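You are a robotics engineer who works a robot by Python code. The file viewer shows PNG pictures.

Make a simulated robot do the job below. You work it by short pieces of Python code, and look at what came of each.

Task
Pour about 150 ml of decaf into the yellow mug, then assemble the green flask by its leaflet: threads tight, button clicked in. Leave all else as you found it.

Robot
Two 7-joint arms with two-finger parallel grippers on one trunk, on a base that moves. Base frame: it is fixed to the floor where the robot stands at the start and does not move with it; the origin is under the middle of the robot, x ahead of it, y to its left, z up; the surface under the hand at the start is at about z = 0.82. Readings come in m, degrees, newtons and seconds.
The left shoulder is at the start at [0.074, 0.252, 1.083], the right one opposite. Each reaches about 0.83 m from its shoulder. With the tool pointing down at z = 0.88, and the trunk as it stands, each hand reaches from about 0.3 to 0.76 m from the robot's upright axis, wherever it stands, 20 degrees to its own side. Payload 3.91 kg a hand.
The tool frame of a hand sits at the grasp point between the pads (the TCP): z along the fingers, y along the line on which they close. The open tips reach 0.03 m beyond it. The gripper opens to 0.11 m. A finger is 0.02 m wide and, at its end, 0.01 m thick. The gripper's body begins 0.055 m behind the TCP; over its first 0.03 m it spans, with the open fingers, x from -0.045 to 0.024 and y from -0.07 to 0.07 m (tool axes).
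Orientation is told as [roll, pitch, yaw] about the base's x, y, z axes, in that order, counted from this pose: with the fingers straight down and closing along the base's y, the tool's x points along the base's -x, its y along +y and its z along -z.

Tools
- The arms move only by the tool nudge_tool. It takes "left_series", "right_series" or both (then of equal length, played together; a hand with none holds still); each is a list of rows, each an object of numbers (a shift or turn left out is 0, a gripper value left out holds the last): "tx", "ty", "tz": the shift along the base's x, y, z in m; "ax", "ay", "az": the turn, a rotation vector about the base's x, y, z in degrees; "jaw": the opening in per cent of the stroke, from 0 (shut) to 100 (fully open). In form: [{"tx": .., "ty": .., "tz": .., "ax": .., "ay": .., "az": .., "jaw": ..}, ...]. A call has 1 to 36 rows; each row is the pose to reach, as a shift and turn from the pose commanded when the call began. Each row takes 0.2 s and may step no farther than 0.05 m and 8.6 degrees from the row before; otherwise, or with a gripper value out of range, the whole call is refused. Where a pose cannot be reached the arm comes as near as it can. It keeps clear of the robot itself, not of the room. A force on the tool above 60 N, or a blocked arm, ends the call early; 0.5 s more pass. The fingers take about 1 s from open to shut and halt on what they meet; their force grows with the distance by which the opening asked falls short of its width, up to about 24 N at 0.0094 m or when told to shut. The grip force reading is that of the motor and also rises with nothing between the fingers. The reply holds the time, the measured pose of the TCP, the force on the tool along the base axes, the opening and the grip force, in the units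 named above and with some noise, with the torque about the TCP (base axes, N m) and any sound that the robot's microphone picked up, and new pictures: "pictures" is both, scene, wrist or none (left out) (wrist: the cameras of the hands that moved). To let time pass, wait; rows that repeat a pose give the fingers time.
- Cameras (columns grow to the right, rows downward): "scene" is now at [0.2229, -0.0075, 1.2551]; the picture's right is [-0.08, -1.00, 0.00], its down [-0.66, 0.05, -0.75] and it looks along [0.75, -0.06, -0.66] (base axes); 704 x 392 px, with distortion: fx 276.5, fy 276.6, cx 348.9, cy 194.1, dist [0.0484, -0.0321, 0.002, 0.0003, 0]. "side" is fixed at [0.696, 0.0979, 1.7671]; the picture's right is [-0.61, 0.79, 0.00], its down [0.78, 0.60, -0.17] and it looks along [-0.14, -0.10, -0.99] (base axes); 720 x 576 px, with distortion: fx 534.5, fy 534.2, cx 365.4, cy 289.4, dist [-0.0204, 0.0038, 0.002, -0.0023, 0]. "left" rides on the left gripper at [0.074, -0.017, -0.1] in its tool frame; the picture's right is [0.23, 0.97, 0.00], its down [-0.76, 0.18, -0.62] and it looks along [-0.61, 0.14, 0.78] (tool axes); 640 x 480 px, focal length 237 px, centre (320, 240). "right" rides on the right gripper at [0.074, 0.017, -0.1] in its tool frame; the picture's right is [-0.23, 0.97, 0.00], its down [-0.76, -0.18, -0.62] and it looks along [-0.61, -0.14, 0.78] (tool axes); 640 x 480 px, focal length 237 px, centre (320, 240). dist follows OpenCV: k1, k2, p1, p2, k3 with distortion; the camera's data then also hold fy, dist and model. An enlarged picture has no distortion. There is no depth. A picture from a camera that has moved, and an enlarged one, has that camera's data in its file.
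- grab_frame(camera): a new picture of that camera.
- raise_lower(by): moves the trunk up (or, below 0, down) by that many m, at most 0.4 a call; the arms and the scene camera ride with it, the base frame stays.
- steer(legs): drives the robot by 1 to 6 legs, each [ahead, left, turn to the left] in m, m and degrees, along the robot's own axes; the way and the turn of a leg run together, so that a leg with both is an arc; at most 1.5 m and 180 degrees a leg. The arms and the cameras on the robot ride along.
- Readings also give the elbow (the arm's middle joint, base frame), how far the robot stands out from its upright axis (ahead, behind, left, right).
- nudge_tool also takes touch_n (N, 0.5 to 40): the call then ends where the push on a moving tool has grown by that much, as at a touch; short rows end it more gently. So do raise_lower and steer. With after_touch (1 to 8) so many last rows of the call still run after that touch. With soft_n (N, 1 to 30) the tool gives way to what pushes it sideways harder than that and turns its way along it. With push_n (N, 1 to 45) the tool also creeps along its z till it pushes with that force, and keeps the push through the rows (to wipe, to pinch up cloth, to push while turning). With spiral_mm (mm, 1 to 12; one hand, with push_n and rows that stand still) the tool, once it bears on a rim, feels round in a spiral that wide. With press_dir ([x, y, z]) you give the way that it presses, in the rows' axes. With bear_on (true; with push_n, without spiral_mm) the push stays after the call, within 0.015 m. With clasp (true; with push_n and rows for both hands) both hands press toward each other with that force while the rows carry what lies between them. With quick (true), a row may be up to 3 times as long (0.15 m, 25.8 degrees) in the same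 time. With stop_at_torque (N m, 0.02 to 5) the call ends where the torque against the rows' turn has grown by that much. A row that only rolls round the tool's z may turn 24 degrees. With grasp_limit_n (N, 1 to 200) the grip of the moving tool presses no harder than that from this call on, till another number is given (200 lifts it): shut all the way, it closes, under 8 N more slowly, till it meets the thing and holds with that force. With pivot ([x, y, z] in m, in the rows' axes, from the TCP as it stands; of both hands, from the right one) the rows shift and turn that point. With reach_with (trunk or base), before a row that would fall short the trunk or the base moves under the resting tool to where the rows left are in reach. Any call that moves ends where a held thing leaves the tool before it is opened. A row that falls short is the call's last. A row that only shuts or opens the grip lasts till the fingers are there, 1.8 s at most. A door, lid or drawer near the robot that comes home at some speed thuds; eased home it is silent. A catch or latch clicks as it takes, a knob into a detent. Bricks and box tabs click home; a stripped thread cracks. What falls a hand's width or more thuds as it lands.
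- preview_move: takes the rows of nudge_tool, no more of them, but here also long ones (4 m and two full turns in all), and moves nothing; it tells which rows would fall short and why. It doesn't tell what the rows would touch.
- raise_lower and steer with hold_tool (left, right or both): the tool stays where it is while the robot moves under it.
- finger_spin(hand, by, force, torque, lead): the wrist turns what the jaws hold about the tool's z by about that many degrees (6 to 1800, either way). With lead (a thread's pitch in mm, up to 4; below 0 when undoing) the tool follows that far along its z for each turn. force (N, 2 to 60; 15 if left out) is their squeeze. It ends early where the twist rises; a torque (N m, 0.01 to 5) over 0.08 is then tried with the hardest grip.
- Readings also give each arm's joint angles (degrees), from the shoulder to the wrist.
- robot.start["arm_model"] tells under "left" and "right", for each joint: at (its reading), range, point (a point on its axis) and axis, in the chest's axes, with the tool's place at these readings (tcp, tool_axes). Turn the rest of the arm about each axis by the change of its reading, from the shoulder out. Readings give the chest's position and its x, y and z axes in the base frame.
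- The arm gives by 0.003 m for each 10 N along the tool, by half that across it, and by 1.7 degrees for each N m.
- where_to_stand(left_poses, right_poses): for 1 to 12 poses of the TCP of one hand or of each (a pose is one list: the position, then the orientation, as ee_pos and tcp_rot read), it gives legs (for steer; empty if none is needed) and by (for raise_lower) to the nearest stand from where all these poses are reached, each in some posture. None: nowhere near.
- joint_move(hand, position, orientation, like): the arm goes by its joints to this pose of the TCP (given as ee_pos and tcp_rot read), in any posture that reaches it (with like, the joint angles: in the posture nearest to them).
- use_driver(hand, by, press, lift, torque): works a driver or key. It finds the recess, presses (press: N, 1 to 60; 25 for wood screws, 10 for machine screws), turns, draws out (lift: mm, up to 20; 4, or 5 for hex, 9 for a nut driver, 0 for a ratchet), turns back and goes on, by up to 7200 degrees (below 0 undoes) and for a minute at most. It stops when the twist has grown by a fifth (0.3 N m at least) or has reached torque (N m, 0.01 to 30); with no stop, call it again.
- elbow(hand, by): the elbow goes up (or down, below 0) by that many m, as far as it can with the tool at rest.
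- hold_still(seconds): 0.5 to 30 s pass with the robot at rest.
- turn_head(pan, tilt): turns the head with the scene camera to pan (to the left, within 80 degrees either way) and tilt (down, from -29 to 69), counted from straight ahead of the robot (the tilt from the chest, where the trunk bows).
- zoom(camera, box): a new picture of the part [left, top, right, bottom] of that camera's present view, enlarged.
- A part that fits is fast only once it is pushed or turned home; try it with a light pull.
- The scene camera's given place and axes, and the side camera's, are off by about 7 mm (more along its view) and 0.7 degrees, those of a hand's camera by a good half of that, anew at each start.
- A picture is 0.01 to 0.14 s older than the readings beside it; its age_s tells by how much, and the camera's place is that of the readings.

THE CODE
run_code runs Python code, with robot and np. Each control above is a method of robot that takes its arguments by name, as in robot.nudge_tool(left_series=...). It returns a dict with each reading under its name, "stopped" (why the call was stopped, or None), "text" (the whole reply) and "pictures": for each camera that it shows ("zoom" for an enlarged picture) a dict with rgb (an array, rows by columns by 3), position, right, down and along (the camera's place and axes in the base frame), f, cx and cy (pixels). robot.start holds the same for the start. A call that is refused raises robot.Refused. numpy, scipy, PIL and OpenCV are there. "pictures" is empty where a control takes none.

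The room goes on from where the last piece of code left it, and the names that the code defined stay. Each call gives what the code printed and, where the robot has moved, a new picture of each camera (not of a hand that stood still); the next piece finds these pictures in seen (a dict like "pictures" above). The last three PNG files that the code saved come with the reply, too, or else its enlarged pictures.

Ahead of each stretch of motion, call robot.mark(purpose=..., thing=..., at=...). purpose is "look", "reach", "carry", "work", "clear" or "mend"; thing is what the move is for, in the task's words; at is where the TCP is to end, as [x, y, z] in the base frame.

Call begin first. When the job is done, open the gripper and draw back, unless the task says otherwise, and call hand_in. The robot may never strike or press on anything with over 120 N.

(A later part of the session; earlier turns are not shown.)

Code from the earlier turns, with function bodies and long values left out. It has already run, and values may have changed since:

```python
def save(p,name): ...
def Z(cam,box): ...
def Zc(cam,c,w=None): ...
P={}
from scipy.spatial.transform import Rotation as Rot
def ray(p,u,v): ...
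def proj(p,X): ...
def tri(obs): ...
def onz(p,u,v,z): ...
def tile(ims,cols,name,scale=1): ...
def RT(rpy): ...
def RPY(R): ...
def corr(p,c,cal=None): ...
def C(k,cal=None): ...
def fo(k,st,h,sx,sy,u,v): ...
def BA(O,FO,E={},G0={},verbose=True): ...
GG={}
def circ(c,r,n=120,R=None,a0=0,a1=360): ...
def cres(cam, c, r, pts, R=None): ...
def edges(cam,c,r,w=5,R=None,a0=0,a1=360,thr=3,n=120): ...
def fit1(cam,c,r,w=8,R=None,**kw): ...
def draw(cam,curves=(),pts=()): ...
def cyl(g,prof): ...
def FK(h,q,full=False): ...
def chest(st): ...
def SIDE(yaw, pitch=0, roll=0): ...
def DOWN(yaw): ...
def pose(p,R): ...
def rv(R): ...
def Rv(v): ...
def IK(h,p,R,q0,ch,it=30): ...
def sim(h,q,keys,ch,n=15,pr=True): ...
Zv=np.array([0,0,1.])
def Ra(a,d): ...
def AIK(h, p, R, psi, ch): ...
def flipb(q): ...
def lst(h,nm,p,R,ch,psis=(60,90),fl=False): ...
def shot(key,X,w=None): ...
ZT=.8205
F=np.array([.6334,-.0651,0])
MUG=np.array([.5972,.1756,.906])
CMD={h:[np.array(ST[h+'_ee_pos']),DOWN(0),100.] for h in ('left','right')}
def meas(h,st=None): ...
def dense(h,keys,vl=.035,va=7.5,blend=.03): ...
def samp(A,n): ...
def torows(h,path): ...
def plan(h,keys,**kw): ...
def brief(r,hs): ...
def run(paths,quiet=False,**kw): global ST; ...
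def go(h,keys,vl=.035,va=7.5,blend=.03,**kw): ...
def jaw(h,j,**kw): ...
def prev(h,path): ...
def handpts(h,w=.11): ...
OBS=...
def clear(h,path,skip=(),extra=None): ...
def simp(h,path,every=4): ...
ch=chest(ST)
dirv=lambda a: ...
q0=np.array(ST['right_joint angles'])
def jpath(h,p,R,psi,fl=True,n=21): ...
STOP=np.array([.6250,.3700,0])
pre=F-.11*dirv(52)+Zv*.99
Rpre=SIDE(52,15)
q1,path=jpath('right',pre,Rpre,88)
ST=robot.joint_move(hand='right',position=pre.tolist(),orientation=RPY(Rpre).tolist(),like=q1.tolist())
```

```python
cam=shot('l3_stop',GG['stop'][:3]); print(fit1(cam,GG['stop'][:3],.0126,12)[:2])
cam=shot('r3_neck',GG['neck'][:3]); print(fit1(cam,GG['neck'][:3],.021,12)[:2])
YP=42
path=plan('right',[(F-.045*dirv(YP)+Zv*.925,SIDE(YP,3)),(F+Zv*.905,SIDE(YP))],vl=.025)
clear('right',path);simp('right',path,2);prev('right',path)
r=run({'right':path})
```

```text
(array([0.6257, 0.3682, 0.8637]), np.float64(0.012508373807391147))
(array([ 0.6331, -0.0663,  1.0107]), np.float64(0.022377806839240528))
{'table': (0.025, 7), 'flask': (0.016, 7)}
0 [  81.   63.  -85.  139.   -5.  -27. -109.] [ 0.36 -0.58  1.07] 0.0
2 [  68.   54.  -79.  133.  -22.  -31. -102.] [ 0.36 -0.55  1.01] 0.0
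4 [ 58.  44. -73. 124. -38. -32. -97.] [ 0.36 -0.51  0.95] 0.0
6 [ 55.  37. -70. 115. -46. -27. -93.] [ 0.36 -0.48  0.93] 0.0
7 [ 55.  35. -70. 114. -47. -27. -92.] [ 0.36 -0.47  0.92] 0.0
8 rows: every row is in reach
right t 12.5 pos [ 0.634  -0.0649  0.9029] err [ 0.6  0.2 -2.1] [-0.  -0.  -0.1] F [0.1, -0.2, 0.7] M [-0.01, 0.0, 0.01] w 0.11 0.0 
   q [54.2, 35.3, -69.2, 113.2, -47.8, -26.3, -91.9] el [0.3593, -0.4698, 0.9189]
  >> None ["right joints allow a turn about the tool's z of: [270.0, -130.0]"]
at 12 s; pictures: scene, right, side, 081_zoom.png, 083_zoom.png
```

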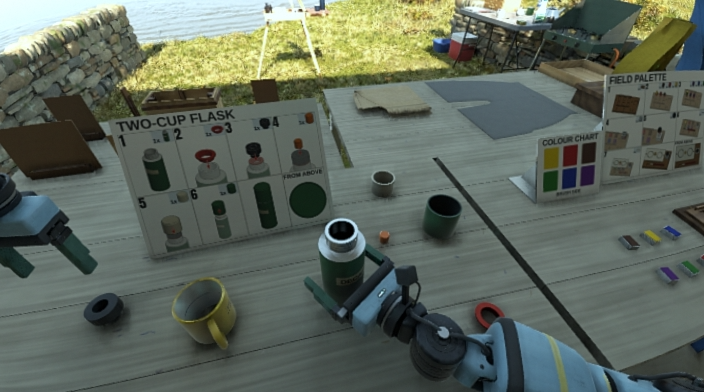

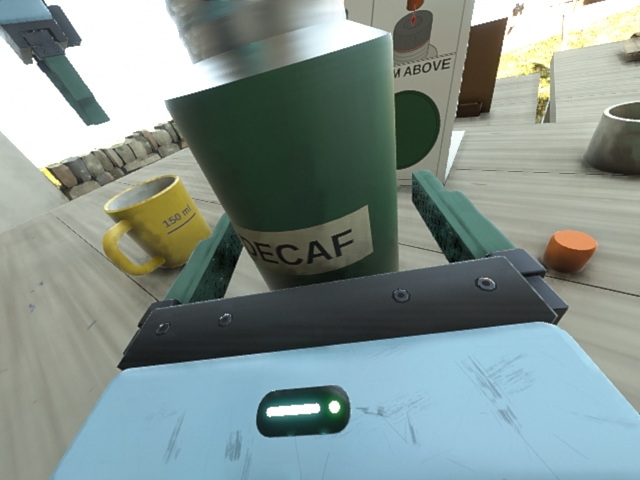

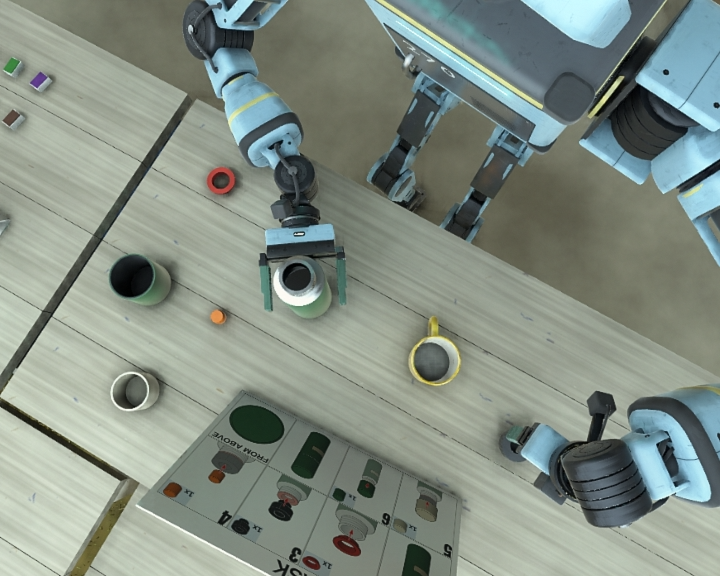

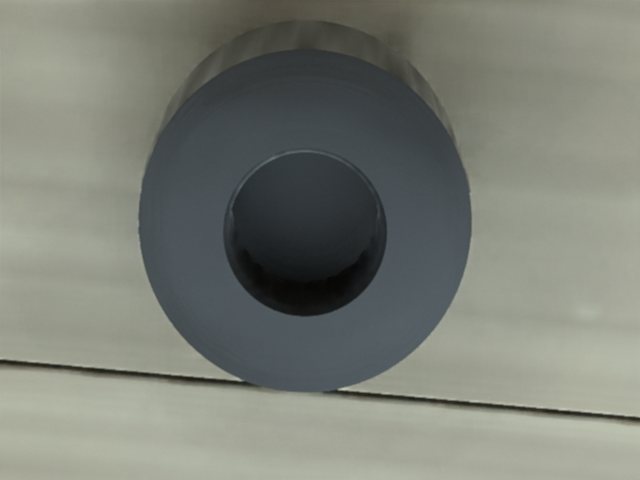

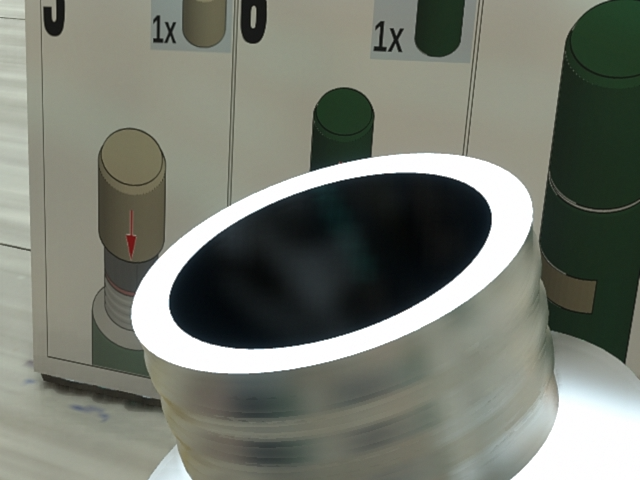

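```python
ST=robot.elbow(hand='right',by=.10); brief(ST,['right'])
r=jaw('right',0)
pG,RG=meas('right')
for k in ['s4_neck','t4_neck']:
    cam=shot(k,GG['neck'][:3]); c,rr,_=fit1(cam,GG['neck'][:3],.021,8); print(c,rr,'in tool',RG.T@(c-pG))
HN=1.0102-pG[2]
def pourpose(th,h=None,back=.008):
    R=SIDE(YP,0,-th); d=dirv(YP+90)
    if h is None: h=np.interp(th,[45,60,70,80,90,100],[.052,.039,.032,.026,.021,.018])
    lip=MUG-back*d+Zv*h
    return lip-R@np.array([HN,-.026,0]),R
FL=np.vstack([circ([x,0,0],r,36,Ra([0,1,0],90)) for x,r in [(HN,.026),(HN-.01,.026),(HN-.02,.026)]+[(HN-x,.0385) for x in np.arange(.029,.191,.004)]])
for th in (45,60,70,80,90):
    p,R=pourpose(th); print(th,p,R[:,0],R[:,1]); clear('right',[(p,R,70)],skip=['flask'],extra=FL)
keys=[(F+Zv*.94+.01*dirv(YP+90),SIDE(YP)),(*pourpose(45),)]
path=plan('right',keys,vl=.02,va=4)
clear('right',[(p,R,70) for p,R,j in path[2:]],skip=['flask'],extra=FL)
simp('right',path+[(*pourpose(t),0) for t in range(50,101,5)],3)
```

```text
right t 14.0 pos [ 0.6338 -0.0646  0.9028] err [ 0.4  0.5 -2.2] [-0.  -0.  -0.3] F [-0.5, -0.3, 0.4] M [0.01, 0.03, 0.01] w 0.11 0.1 
   q [85.6, 36.2, -106.7, 113.4, -54.4, -48.2, -64.0] el [0.4538, -0.48, 1.0222]
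right t 15.2 pos [ 0.6337 -0.0645  0.9032] err [ 0.3  0.6 -1.8] [ 0.  -0.1 -0. ] F [0.2, -0.7, 0.1] M [0.02, 0.01, 0.0] w 0.077 24.7 
   q [85.5, 36.2, -106.6, 113.4, -54.3, -48.1, -64.1] el [0.4538, -0.48, 1.0222]
  >> None ["right joints allow a turn about the tool's z of: [360.0, -130.0]"]
[ 0.6333 -0.065   1.0107] 0.020937650648574085 in tool [ 0.1075  0.0001 -0.0005]
[ 0.6338 -0.0651  1.0107] 0.020962618258998346 in tool [ 0.1075  0.0005 -0.0002]
45 [0.6655 0.0998 0.9007] [-0.4731  0.5255  0.7071] [ 0.4731 -0.5255  0.7071]
{'table': (-0.005, 0), 'mug': (0.001, 0), 'handle': (0.021, 0)}
60 [0.6733 0.0911 0.914 ] [-0.5795  0.6436  0.5   ] [ 0.3346 -0.3716  0.866 ]
{'table': (0.019, 0), 'mug': (0.005, 0), 'handle': (0.038, 0)}
70 [0.6758 0.0883 0.9258] [-0.6288  0.6983  0.342 ] [ 0.2289 -0.2542  0.9397]
{'table': (0.031, 0), 'mug': (0.006, 0), 'handle': (0.038, 0)}
80 [0.6761 0.088  0.939 ] [-0.659   0.7319  0.1736] [ 0.1162 -0.129   0.9848]
{'table': (0.045, 0), 'mug': (0.007, 0), 'handle': (0.039, 0)}
90 [0.6742 0.0901 0.953 ] [-0.6691  0.7431  0.    ] [ 0. -0.  1.]
{'mug': (0.009, 0), 'handle': (0.039, 0)}
{'table': (-0.005, 11), 'mug': (0.001, 12), 'handle': (0.021, 12)}
0 [  86.   36. -107.  115.  -53.  -48.  -65.] [ 0.45 -0.48  1.02] 0.0
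3 [  90.   33. -107.  117.  -46.  -51.  -74.] [ 0.47 -0.46  1.04] 0.0
6 [  92.   25. -109.  110.  -44.  -54.  -84.] [ 0.49 -0.41  1.04] 0.0
9 [  93.   16. -112.  102.  -42.  -56.  -93.] [ 0.51 -0.37  1.04] 0.0
12 [  94.    8. -114.   94.  -40.  -56. -101.] [ 0.52 -0.32  1.04] 0.0
15 [  96.    5. -116.   90.  -39.  -57. -108.] [ 0.52 -0.3   1.05] 0.0
18 [ 102.    5. -120.   92.  -36.  -59. -120.] [ 0.53 -0.3   1.08] 0.0
21 [ 107.    3. -123.   95.  -32.  -61. -132.] [ 0.54 -0.3   1.11] 0.0
24 [ 113.    1. -126.   98.  -27.  -64. -144.] [ 0.54 -0.28  1.14] 0.0
25 [ 116.   -0. -127.   99.  -26.  -65. -148.] [ 0.54 -0.28  1.16] 0.0
at 15 s; pictures: scene, right, side, 090_zoom.png, 092_zoom.png
```

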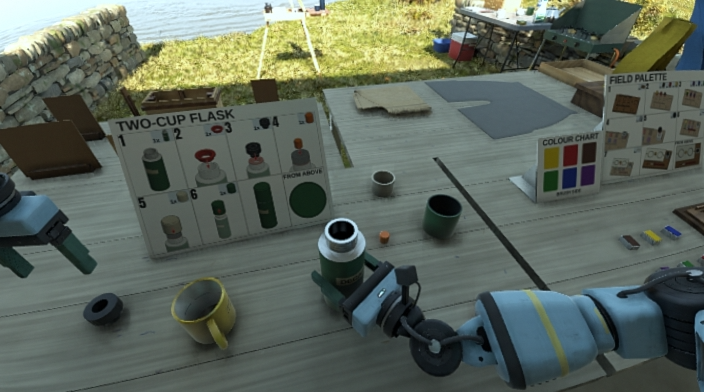

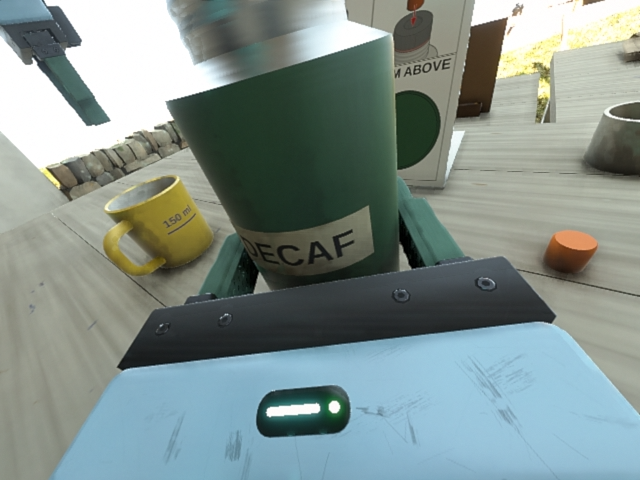

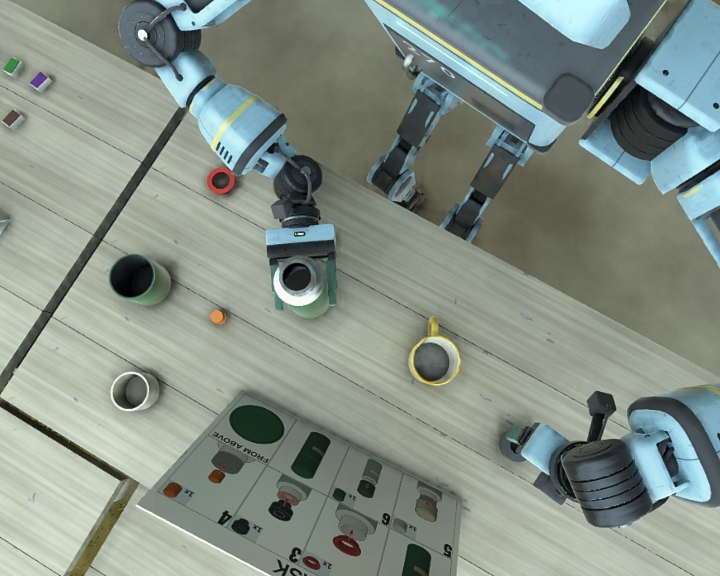

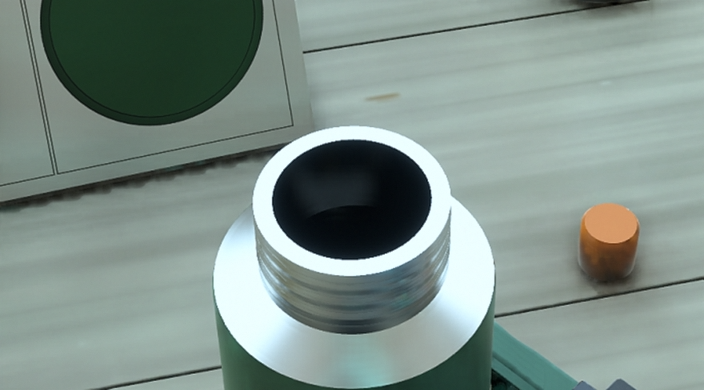

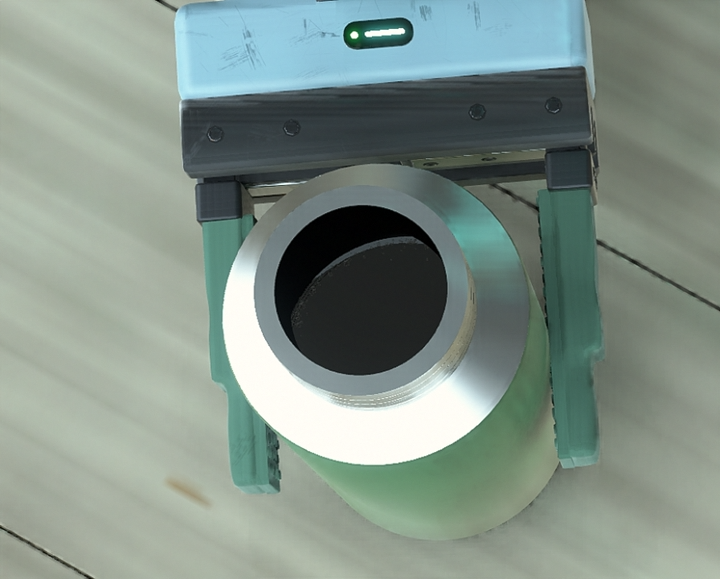

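```python
def pourpose(th,h=None,back=.008):
    R=SIDE(YP,0,-th); d=dirv(YP+90)
    if h is None: h=np.interp(th,[40,50,60,70,80,90,100],[.088,.068,.051,.040,.032,.026,.022])
    lip=MUG-back*d+Zv*h
    return lip-R@np.array([HN,-.026,0]),R
keys=[(F+Zv*.94+.008*dirv(YP+90),SIDE(YP)),(*pourpose(40),),(*pourpose(50),None,.7)]
path=plan('right',keys,vl=.018,va=4)
clear('right',[(p,R,70) for p,R,j in path[2:]],skip=['flask'],extra=FL);prev('right',path)
robot.mark(purpose='carry',thing='green flask',at=pourpose(50)[0].tolist())
r=run({'right':path})
def mugshots(n='m'):
    a=shot('s_'+n,MUG+[0,-.01,-.005],150); b=shot('t_'+n,MUG+[.01,-.01,0],120)
    p,R=meas('right'); cur=[circ(p+R@[HN,0,0],.026,40,R@Ra([0,1,0],90))]
    tile([draw(a,cur),draw(b,cur)],2,'a.png')
mugshots()
```

```text
{'table': (0.02, 9), 'mug': (0.008, 11), 'handle': (0.016, 11)}
18 rows: every row is in reach
right t 19.2 pos [0.6692 0.0962 0.9249] err [ 0.6 -0.1 -0.2] [-0.1  0.1  0.3] F [0.4, -0.2, -6.6] M [0.06, 0.05, 0.04] w 0.077 24.3 
   q [99.0, 5.5, -115.9, 93.3, -36.1, -57.3, -109.5] el [0.5258, -0.3078, 1.0623]
  >> None ["right joints allow a turn about the tool's z of: [280.0, -90.0]"]
a.png cell 800 600
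at 19 s; pictures: scene, right, side, a.png
```

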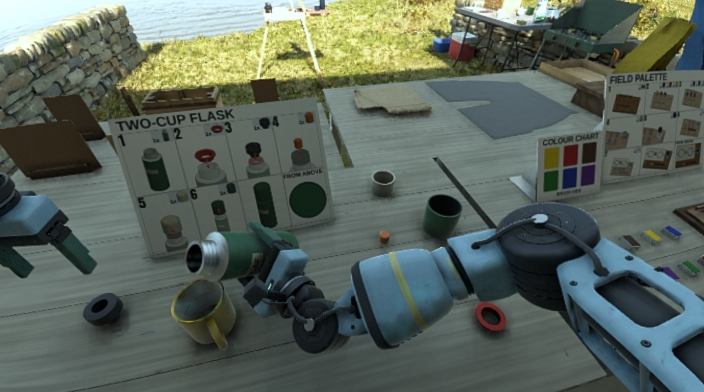

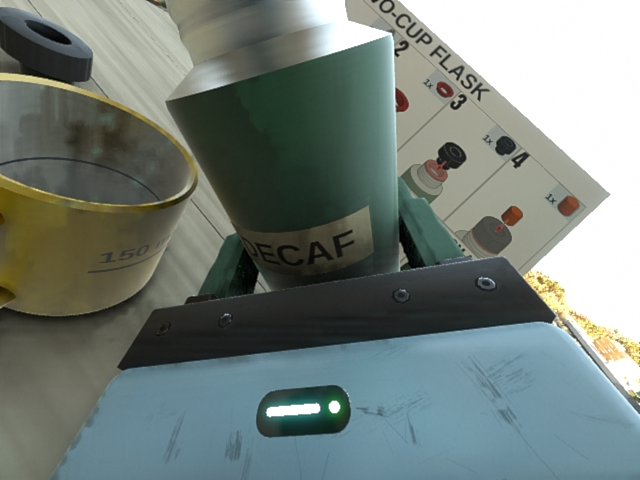

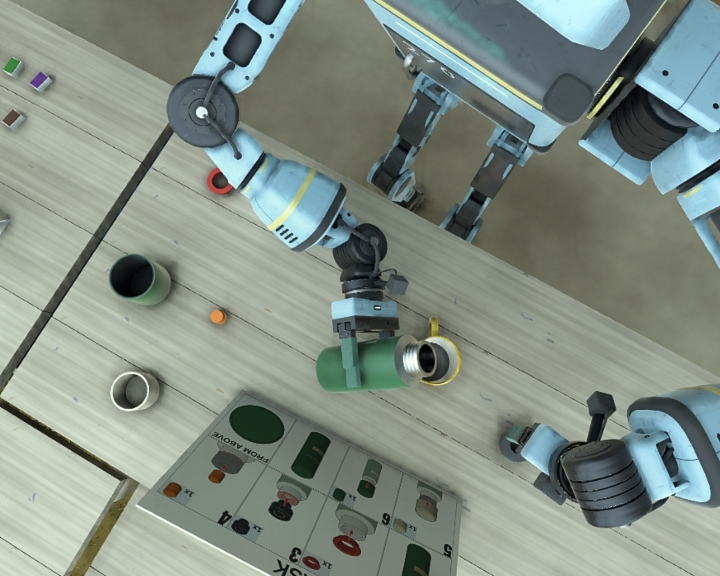

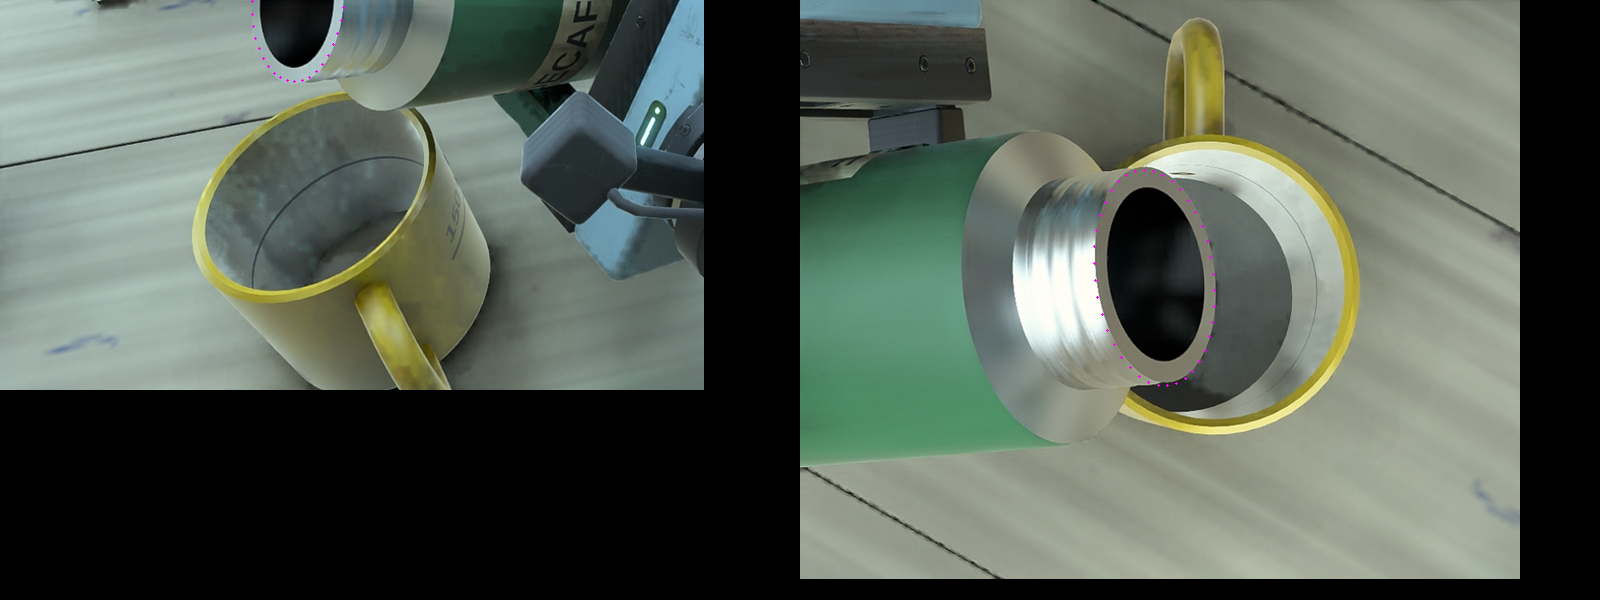

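```python
def Vkeep(th,ri=.034,neck=True):
    z=np.arange(.006,.19,.0005); r=np.interp(z,[0,.158,.168,.19],[ri,ri,.021,.021]) if neck else np.full_like(z,ri)
    x0=np.clip((r[-1]-(.19-z)/np.tan(np.radians(th)))/r,-1,1)
    return (r*r*(np.arccos(x0)-x0*np.sqrt(1-x0*x0))).sum()*.0005*1e6
for th in range(50,92,4): print(th,round(Vkeep(th)),round(Vkeep(th,.03)),round(Vkeep(th,.034,False)))
TH=50
def tilt(to,step=1.5,**kw):
    global TH
    n=max(1,int(np.ceil(abs(to-TH)/step))); r=run({'right':[(*pourpose(t),None) for t in np.linspace(TH,to,n+1)[1:]]},**kw); TH=to; return r
robot.mark(purpose='work',thing='decaf into the yellow mug',at=pourpose(78)[0].tolist())
tilt(62,2); mugshots()
```

```text
50 552 434 522
54 538 424 499
58 522 411 472
62 500 395 437
66 473 374 392
70 434 344 330
74 377 300 252
78 301 236 172
82 221 166 98
86 144 99 36
90 76 42 0
right t 20.8 pos [0.6744 0.0901 0.9268] err [ 0.5 -0.3 -0.7] [-0.   0.   0.1] F [0.4, 0.1, -5.9] M [0.06, 0.06, 0.01] w 0.077 24.1 
   q [102.2, 5.0, -119.1, 93.5, -35.0, -58.3, -117.8] el [0.5316, -0.3043, 1.0838]
  >> None ["right joints allow a turn about the tool's z of: [290.0, -80.0]"]
a.png cell 800 600
at 21 s; pictures: scene, right, side, a.png
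```

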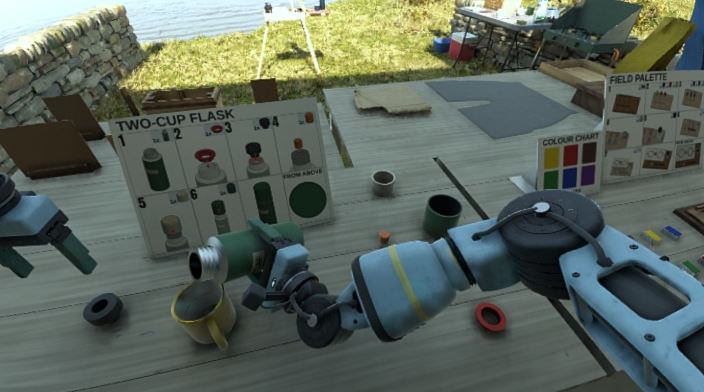

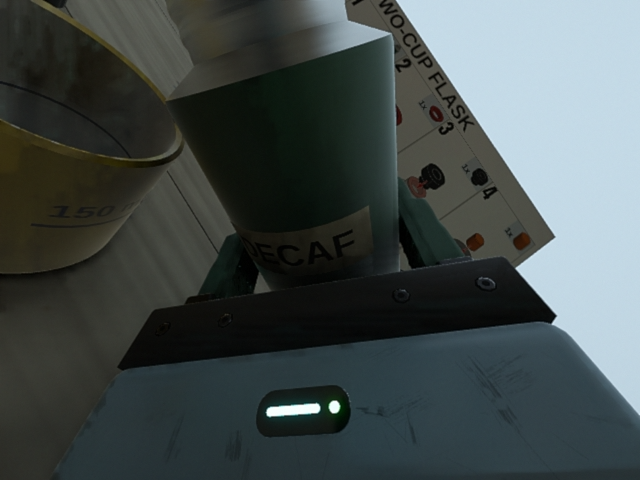

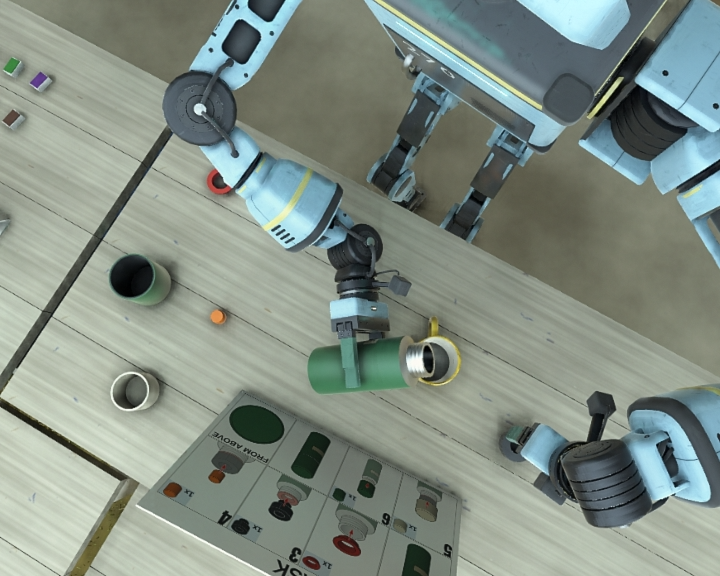

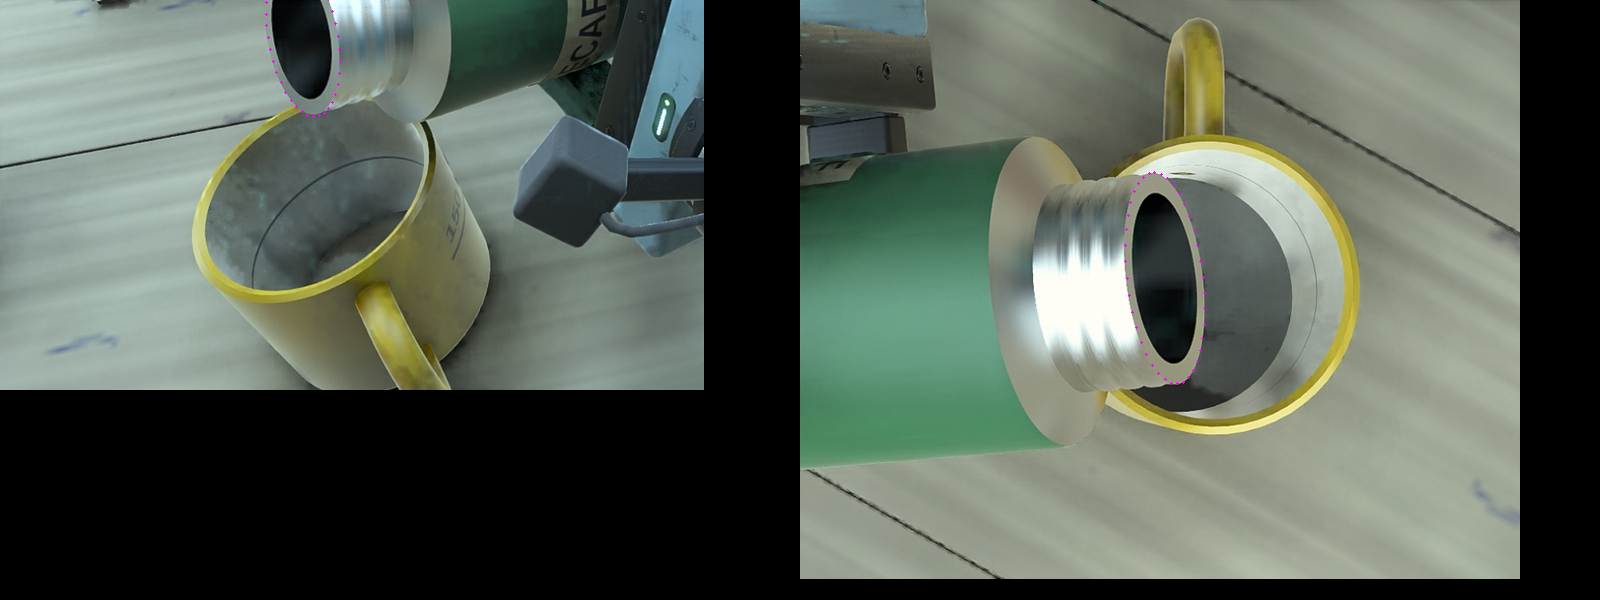

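```python
EMPTY=C('s_m')
def mugshots(n='m'):
    a=shot('s_'+n,MUG+[0,-.01,-.005],150); b=shot('t_'+n,MUG+[.01,-.01,0],120)
    tile([a,b],2,'a.png')
tilt(69,1.2); mugshots()
```

```text
right t 22.3 pos [0.6755 0.0893 0.9319] err [-0.1  0.8 -1.1] [-0.1 -0.1 -0. ] F [0.6, 0.3, -5.9] M [0.07, 0.02, 0.02] w 0.077 23.8 
   q [105.0, 4.0, -121.6, 94.2, -33.3, -60.1, -122.6] el [0.5358, -0.3007, 1.0978]
  >> None ["right joints allow a turn about the tool's z of: [300.0, -70.0]"]
a.png cell 800 600
at 23 s; pictures: scene, right, side, a.png
```

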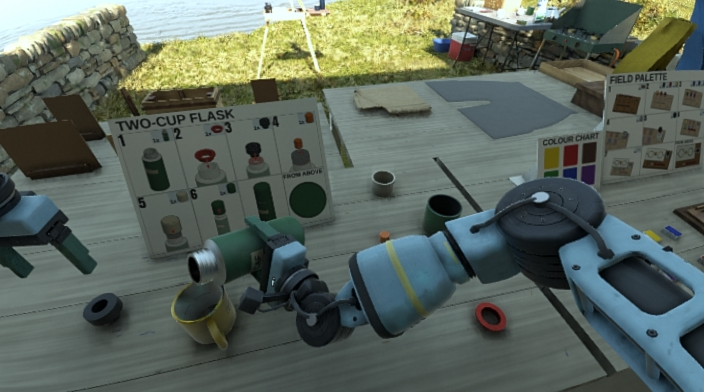

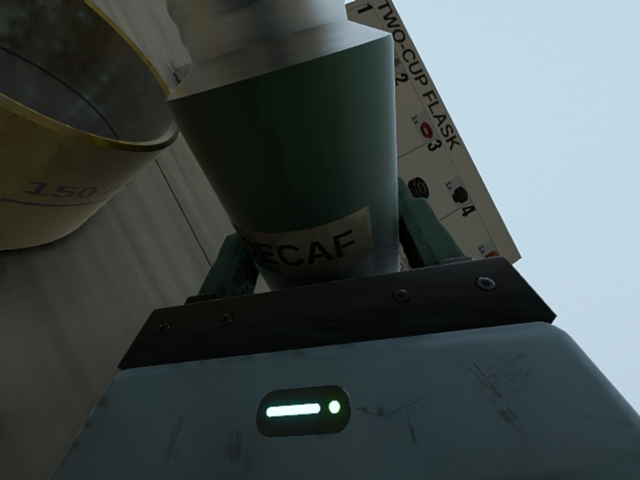

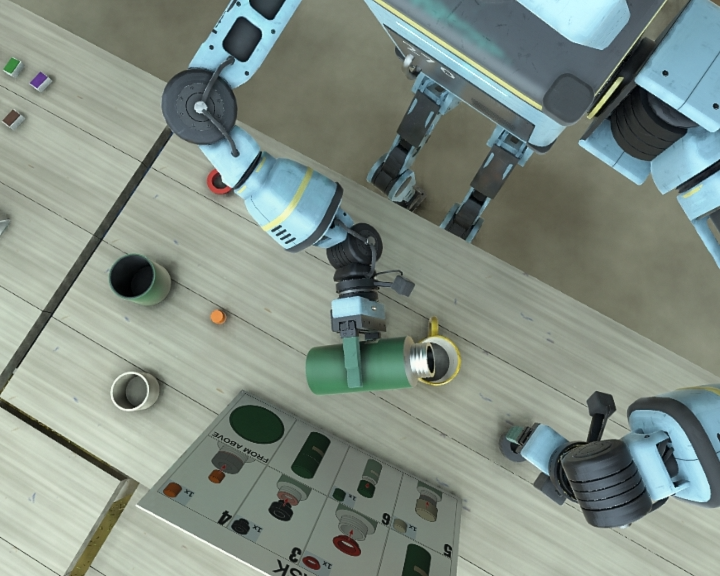

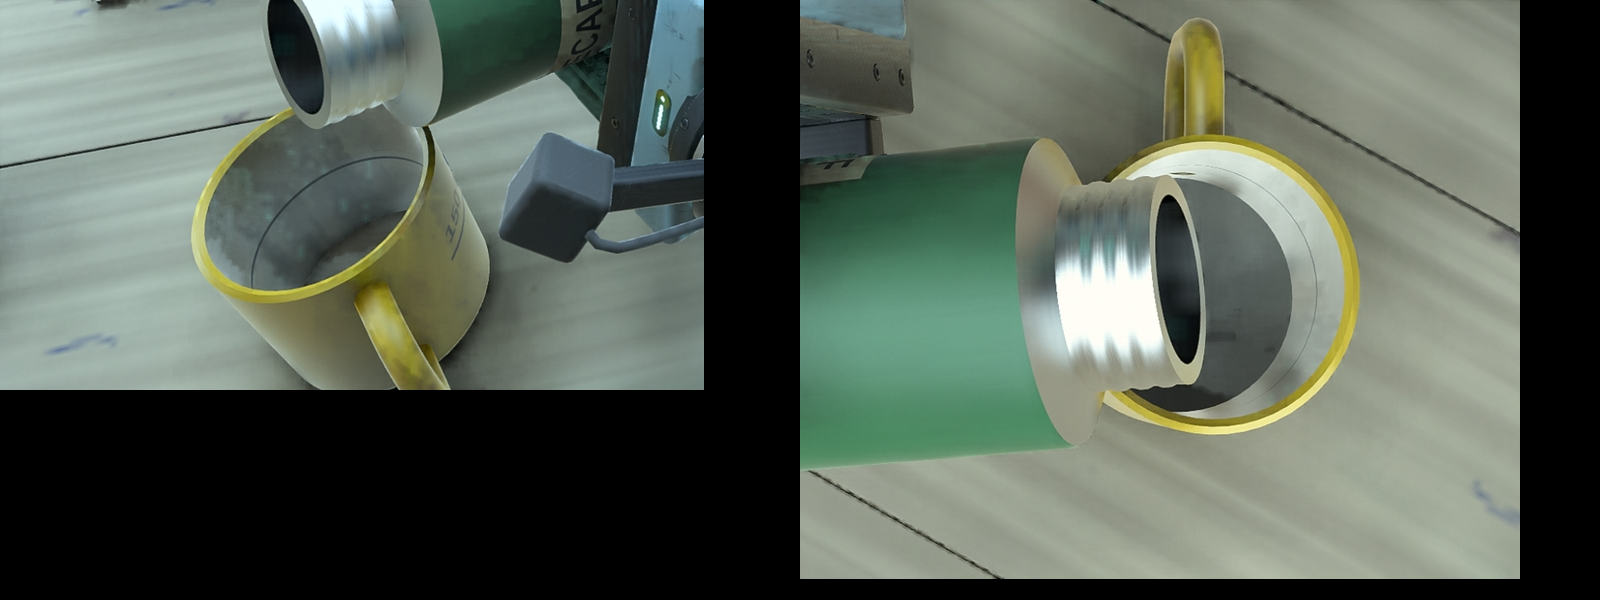

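```python
tilt(74,1); mugshots()
```

```text
right t 24.9 pos [0.6774 0.0869 0.9382] err [ 1.2 -1.  -0.1] [-0.1  0.   0. ] F [0.2, -0.4, -6.0] M [0.04, -0.01, -0.02] w 0.077 24.1 
   q [107.1, 3.8, -122.7, 95.0, -32.1, -60.5, -126.6] el [0.5359, -0.2971, 1.1079]
  >> None ["right joints allow a turn about the tool's z of: [300.0, -70.0]"]
a.png cell 800 600
at 25 s; pictures: scene, right, side, a.png
```

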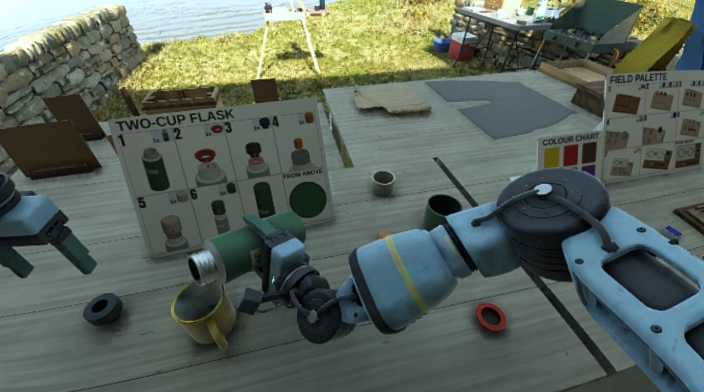

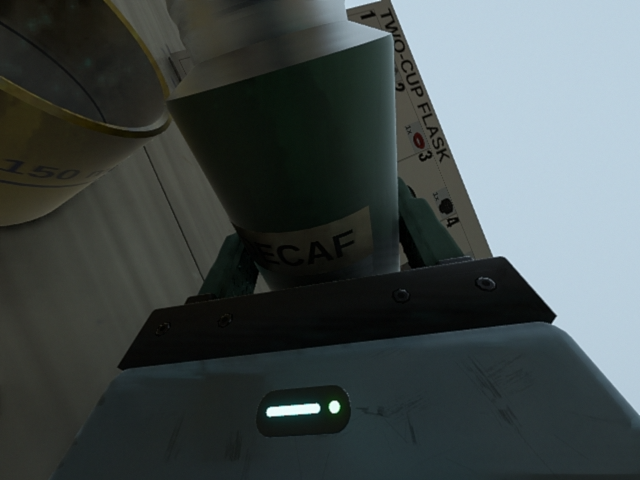

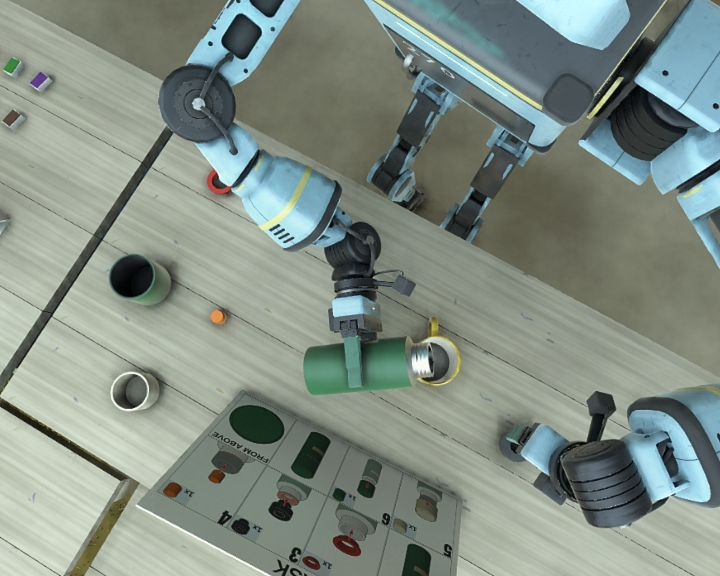

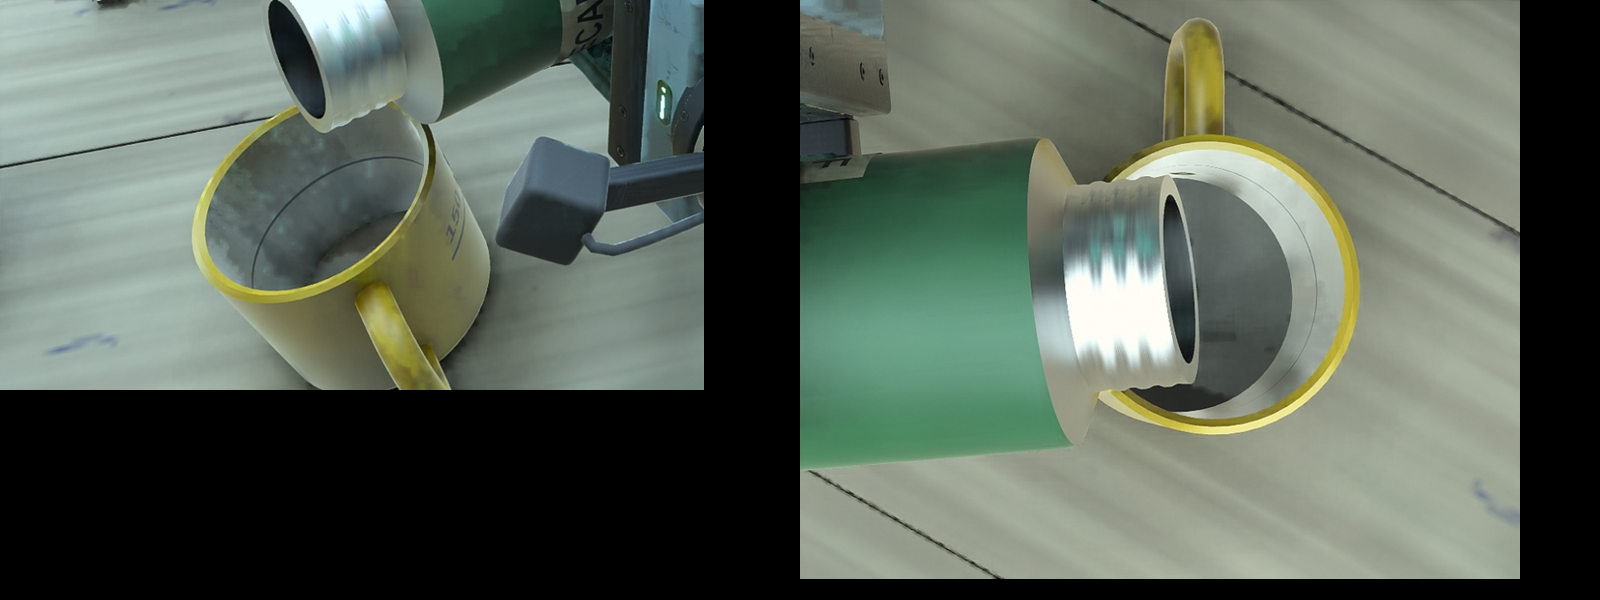

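```python
tilt(78,.8); mugshots()
```

```text
right t 26.9 pos [0.6751 0.087  0.9429] err [-1.1 -0.9  0.1] [ 0.1  0.1 -0.1] F [0.2, 0.4, -7.0] M [0.04, 0.02, 0.03] w 0.077 24.2 
   q [108.2, 3.2, -123.6, 95.4, -31.3, -61.3, -129.6] el [0.5373, -0.2947, 1.114]
  >> None ["right joints allow a turn about the tool's z of: [300.0, -60.0]"]
a.png cell 800 600
at 27 s; pictures: scene, right, side, a.png
```

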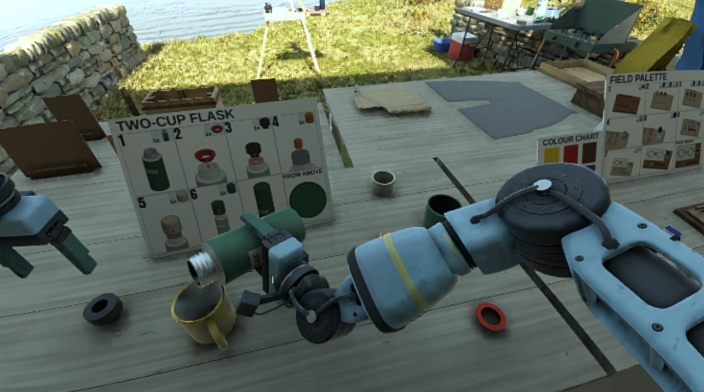

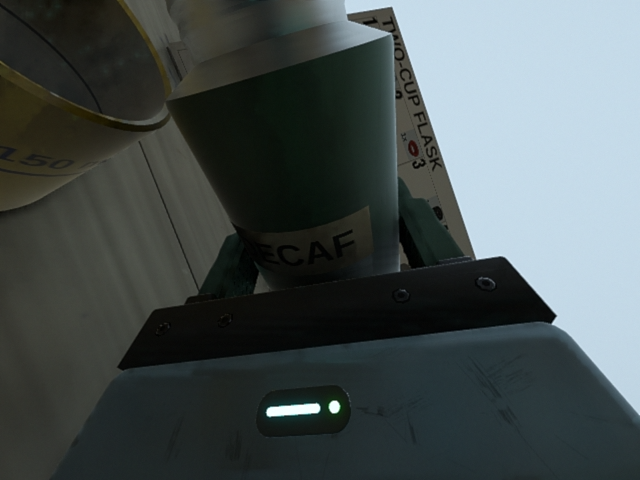

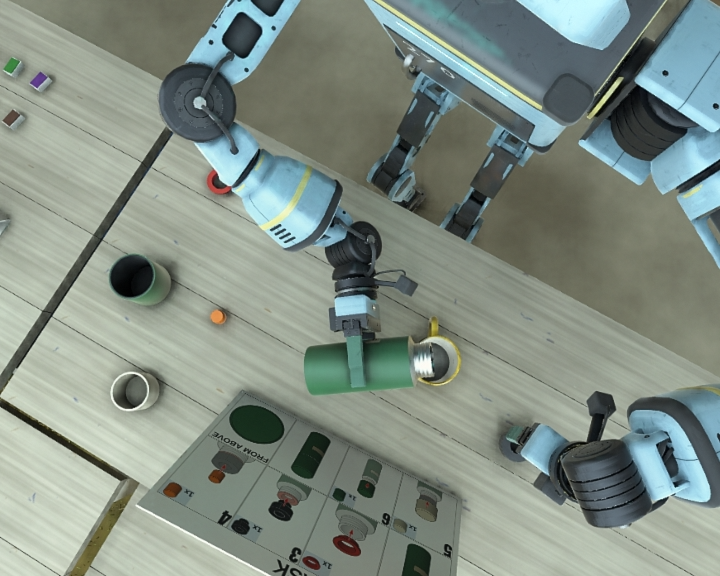

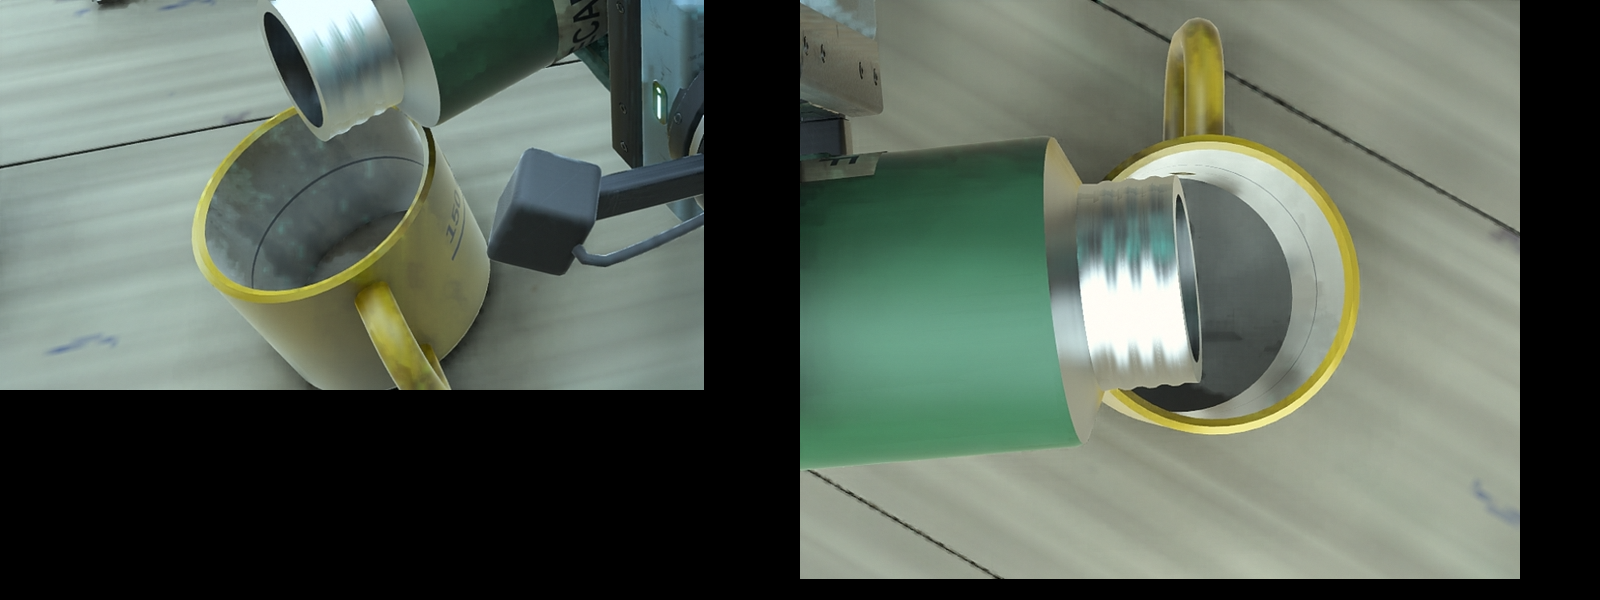

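```python
tilt(82,.8); mugshots()
```

```text
right t 28.7 pos [0.6758 0.0883 0.9481] err [-0.1  0.1  0.4] [ 0.3 -0.   0.1] F [0.1, 0.4, -6.4] M [-0.01, -0.03, -0.01] w 0.077 24.1 
   q [109.7, 2.8, -124.4, 96.0, -30.3, -61.9, -132.7] el [0.5392, -0.2914, 1.1222]
  >> None ["right joints allow a turn about the tool's z of: [300.0, -60.0]"]
a.png cell 800 600
at 29 s; pictures: scene, right, side, a.png
```

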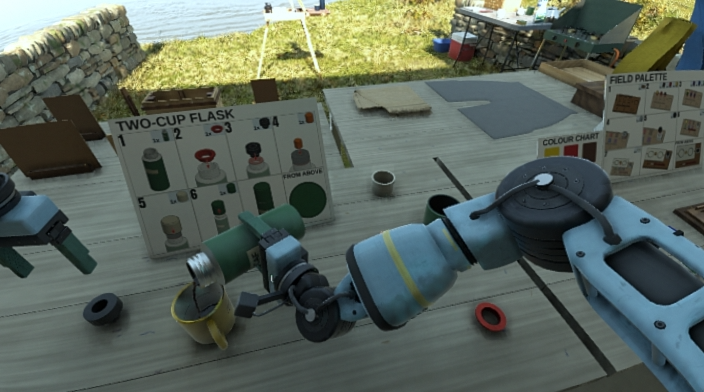

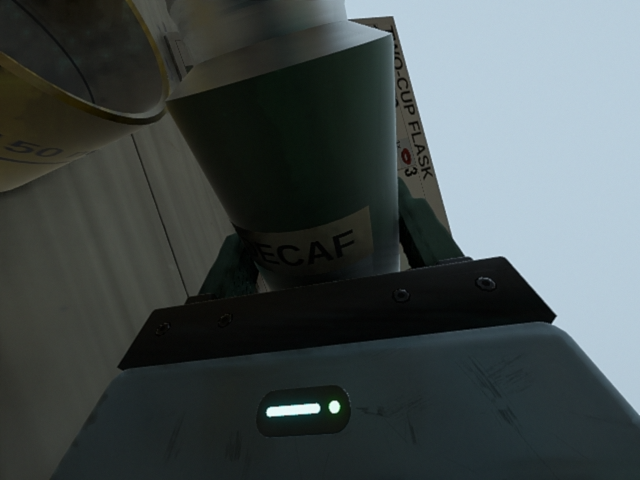

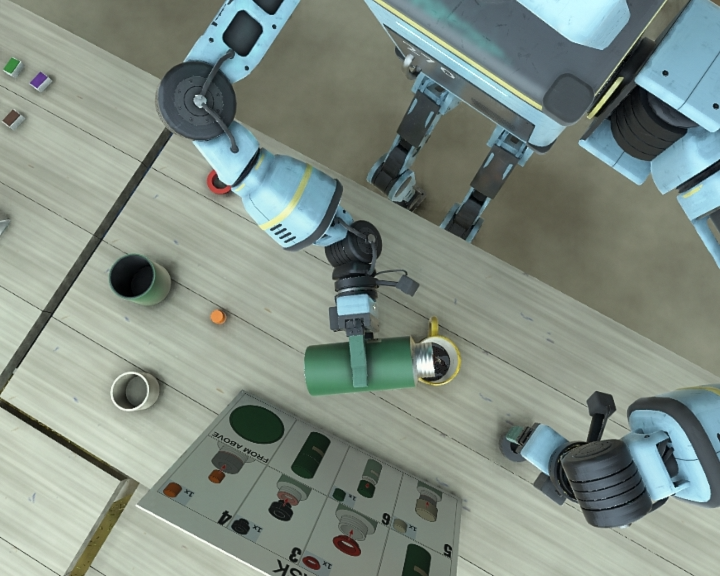

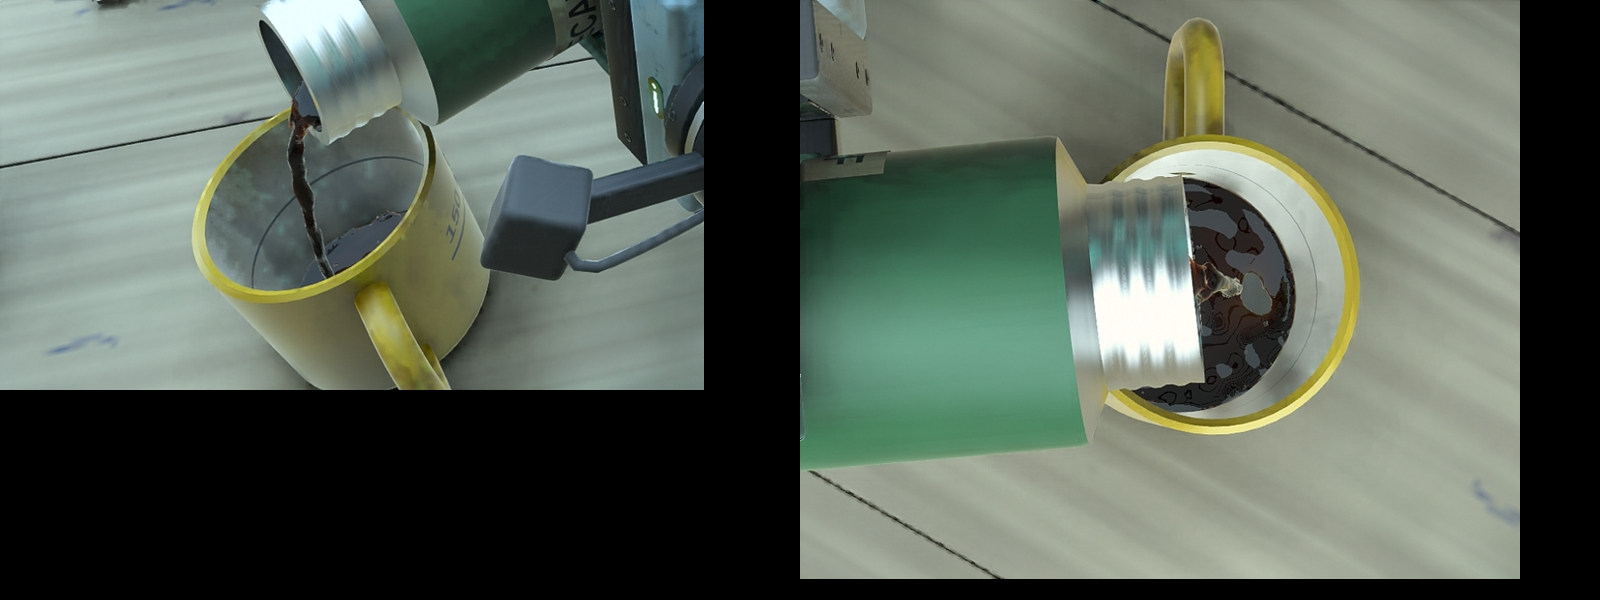

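```python
mugshots('m0'); tilt(84.5,.35); mugshots(); tile([P['s_m0'],P['s_m'],P['t_m0'],P['t_m']],2,'a.png')
```

```text
a.png cell 800 600
right t 35.7 pos [0.6765 0.0873 0.9516] err [ 1.  -1.4  0.7] [-0.2  0.1  0. ] F [0.0, -0.7, -5.5] M [0.01, 0.01, 0.0] w 0.077 23.9 
   q [110.8, 2.5, -124.9, 96.5, -29.3, -62.1, -135.0] el [0.5396, -0.2917, 1.1288]
  >> None ["right joints allow a turn about the tool's z of: [300.0, -60.0]"]
a.png cell 800 600
a.png cell 800 600
at 36 s; pictures: scene, right, side, a.png
```

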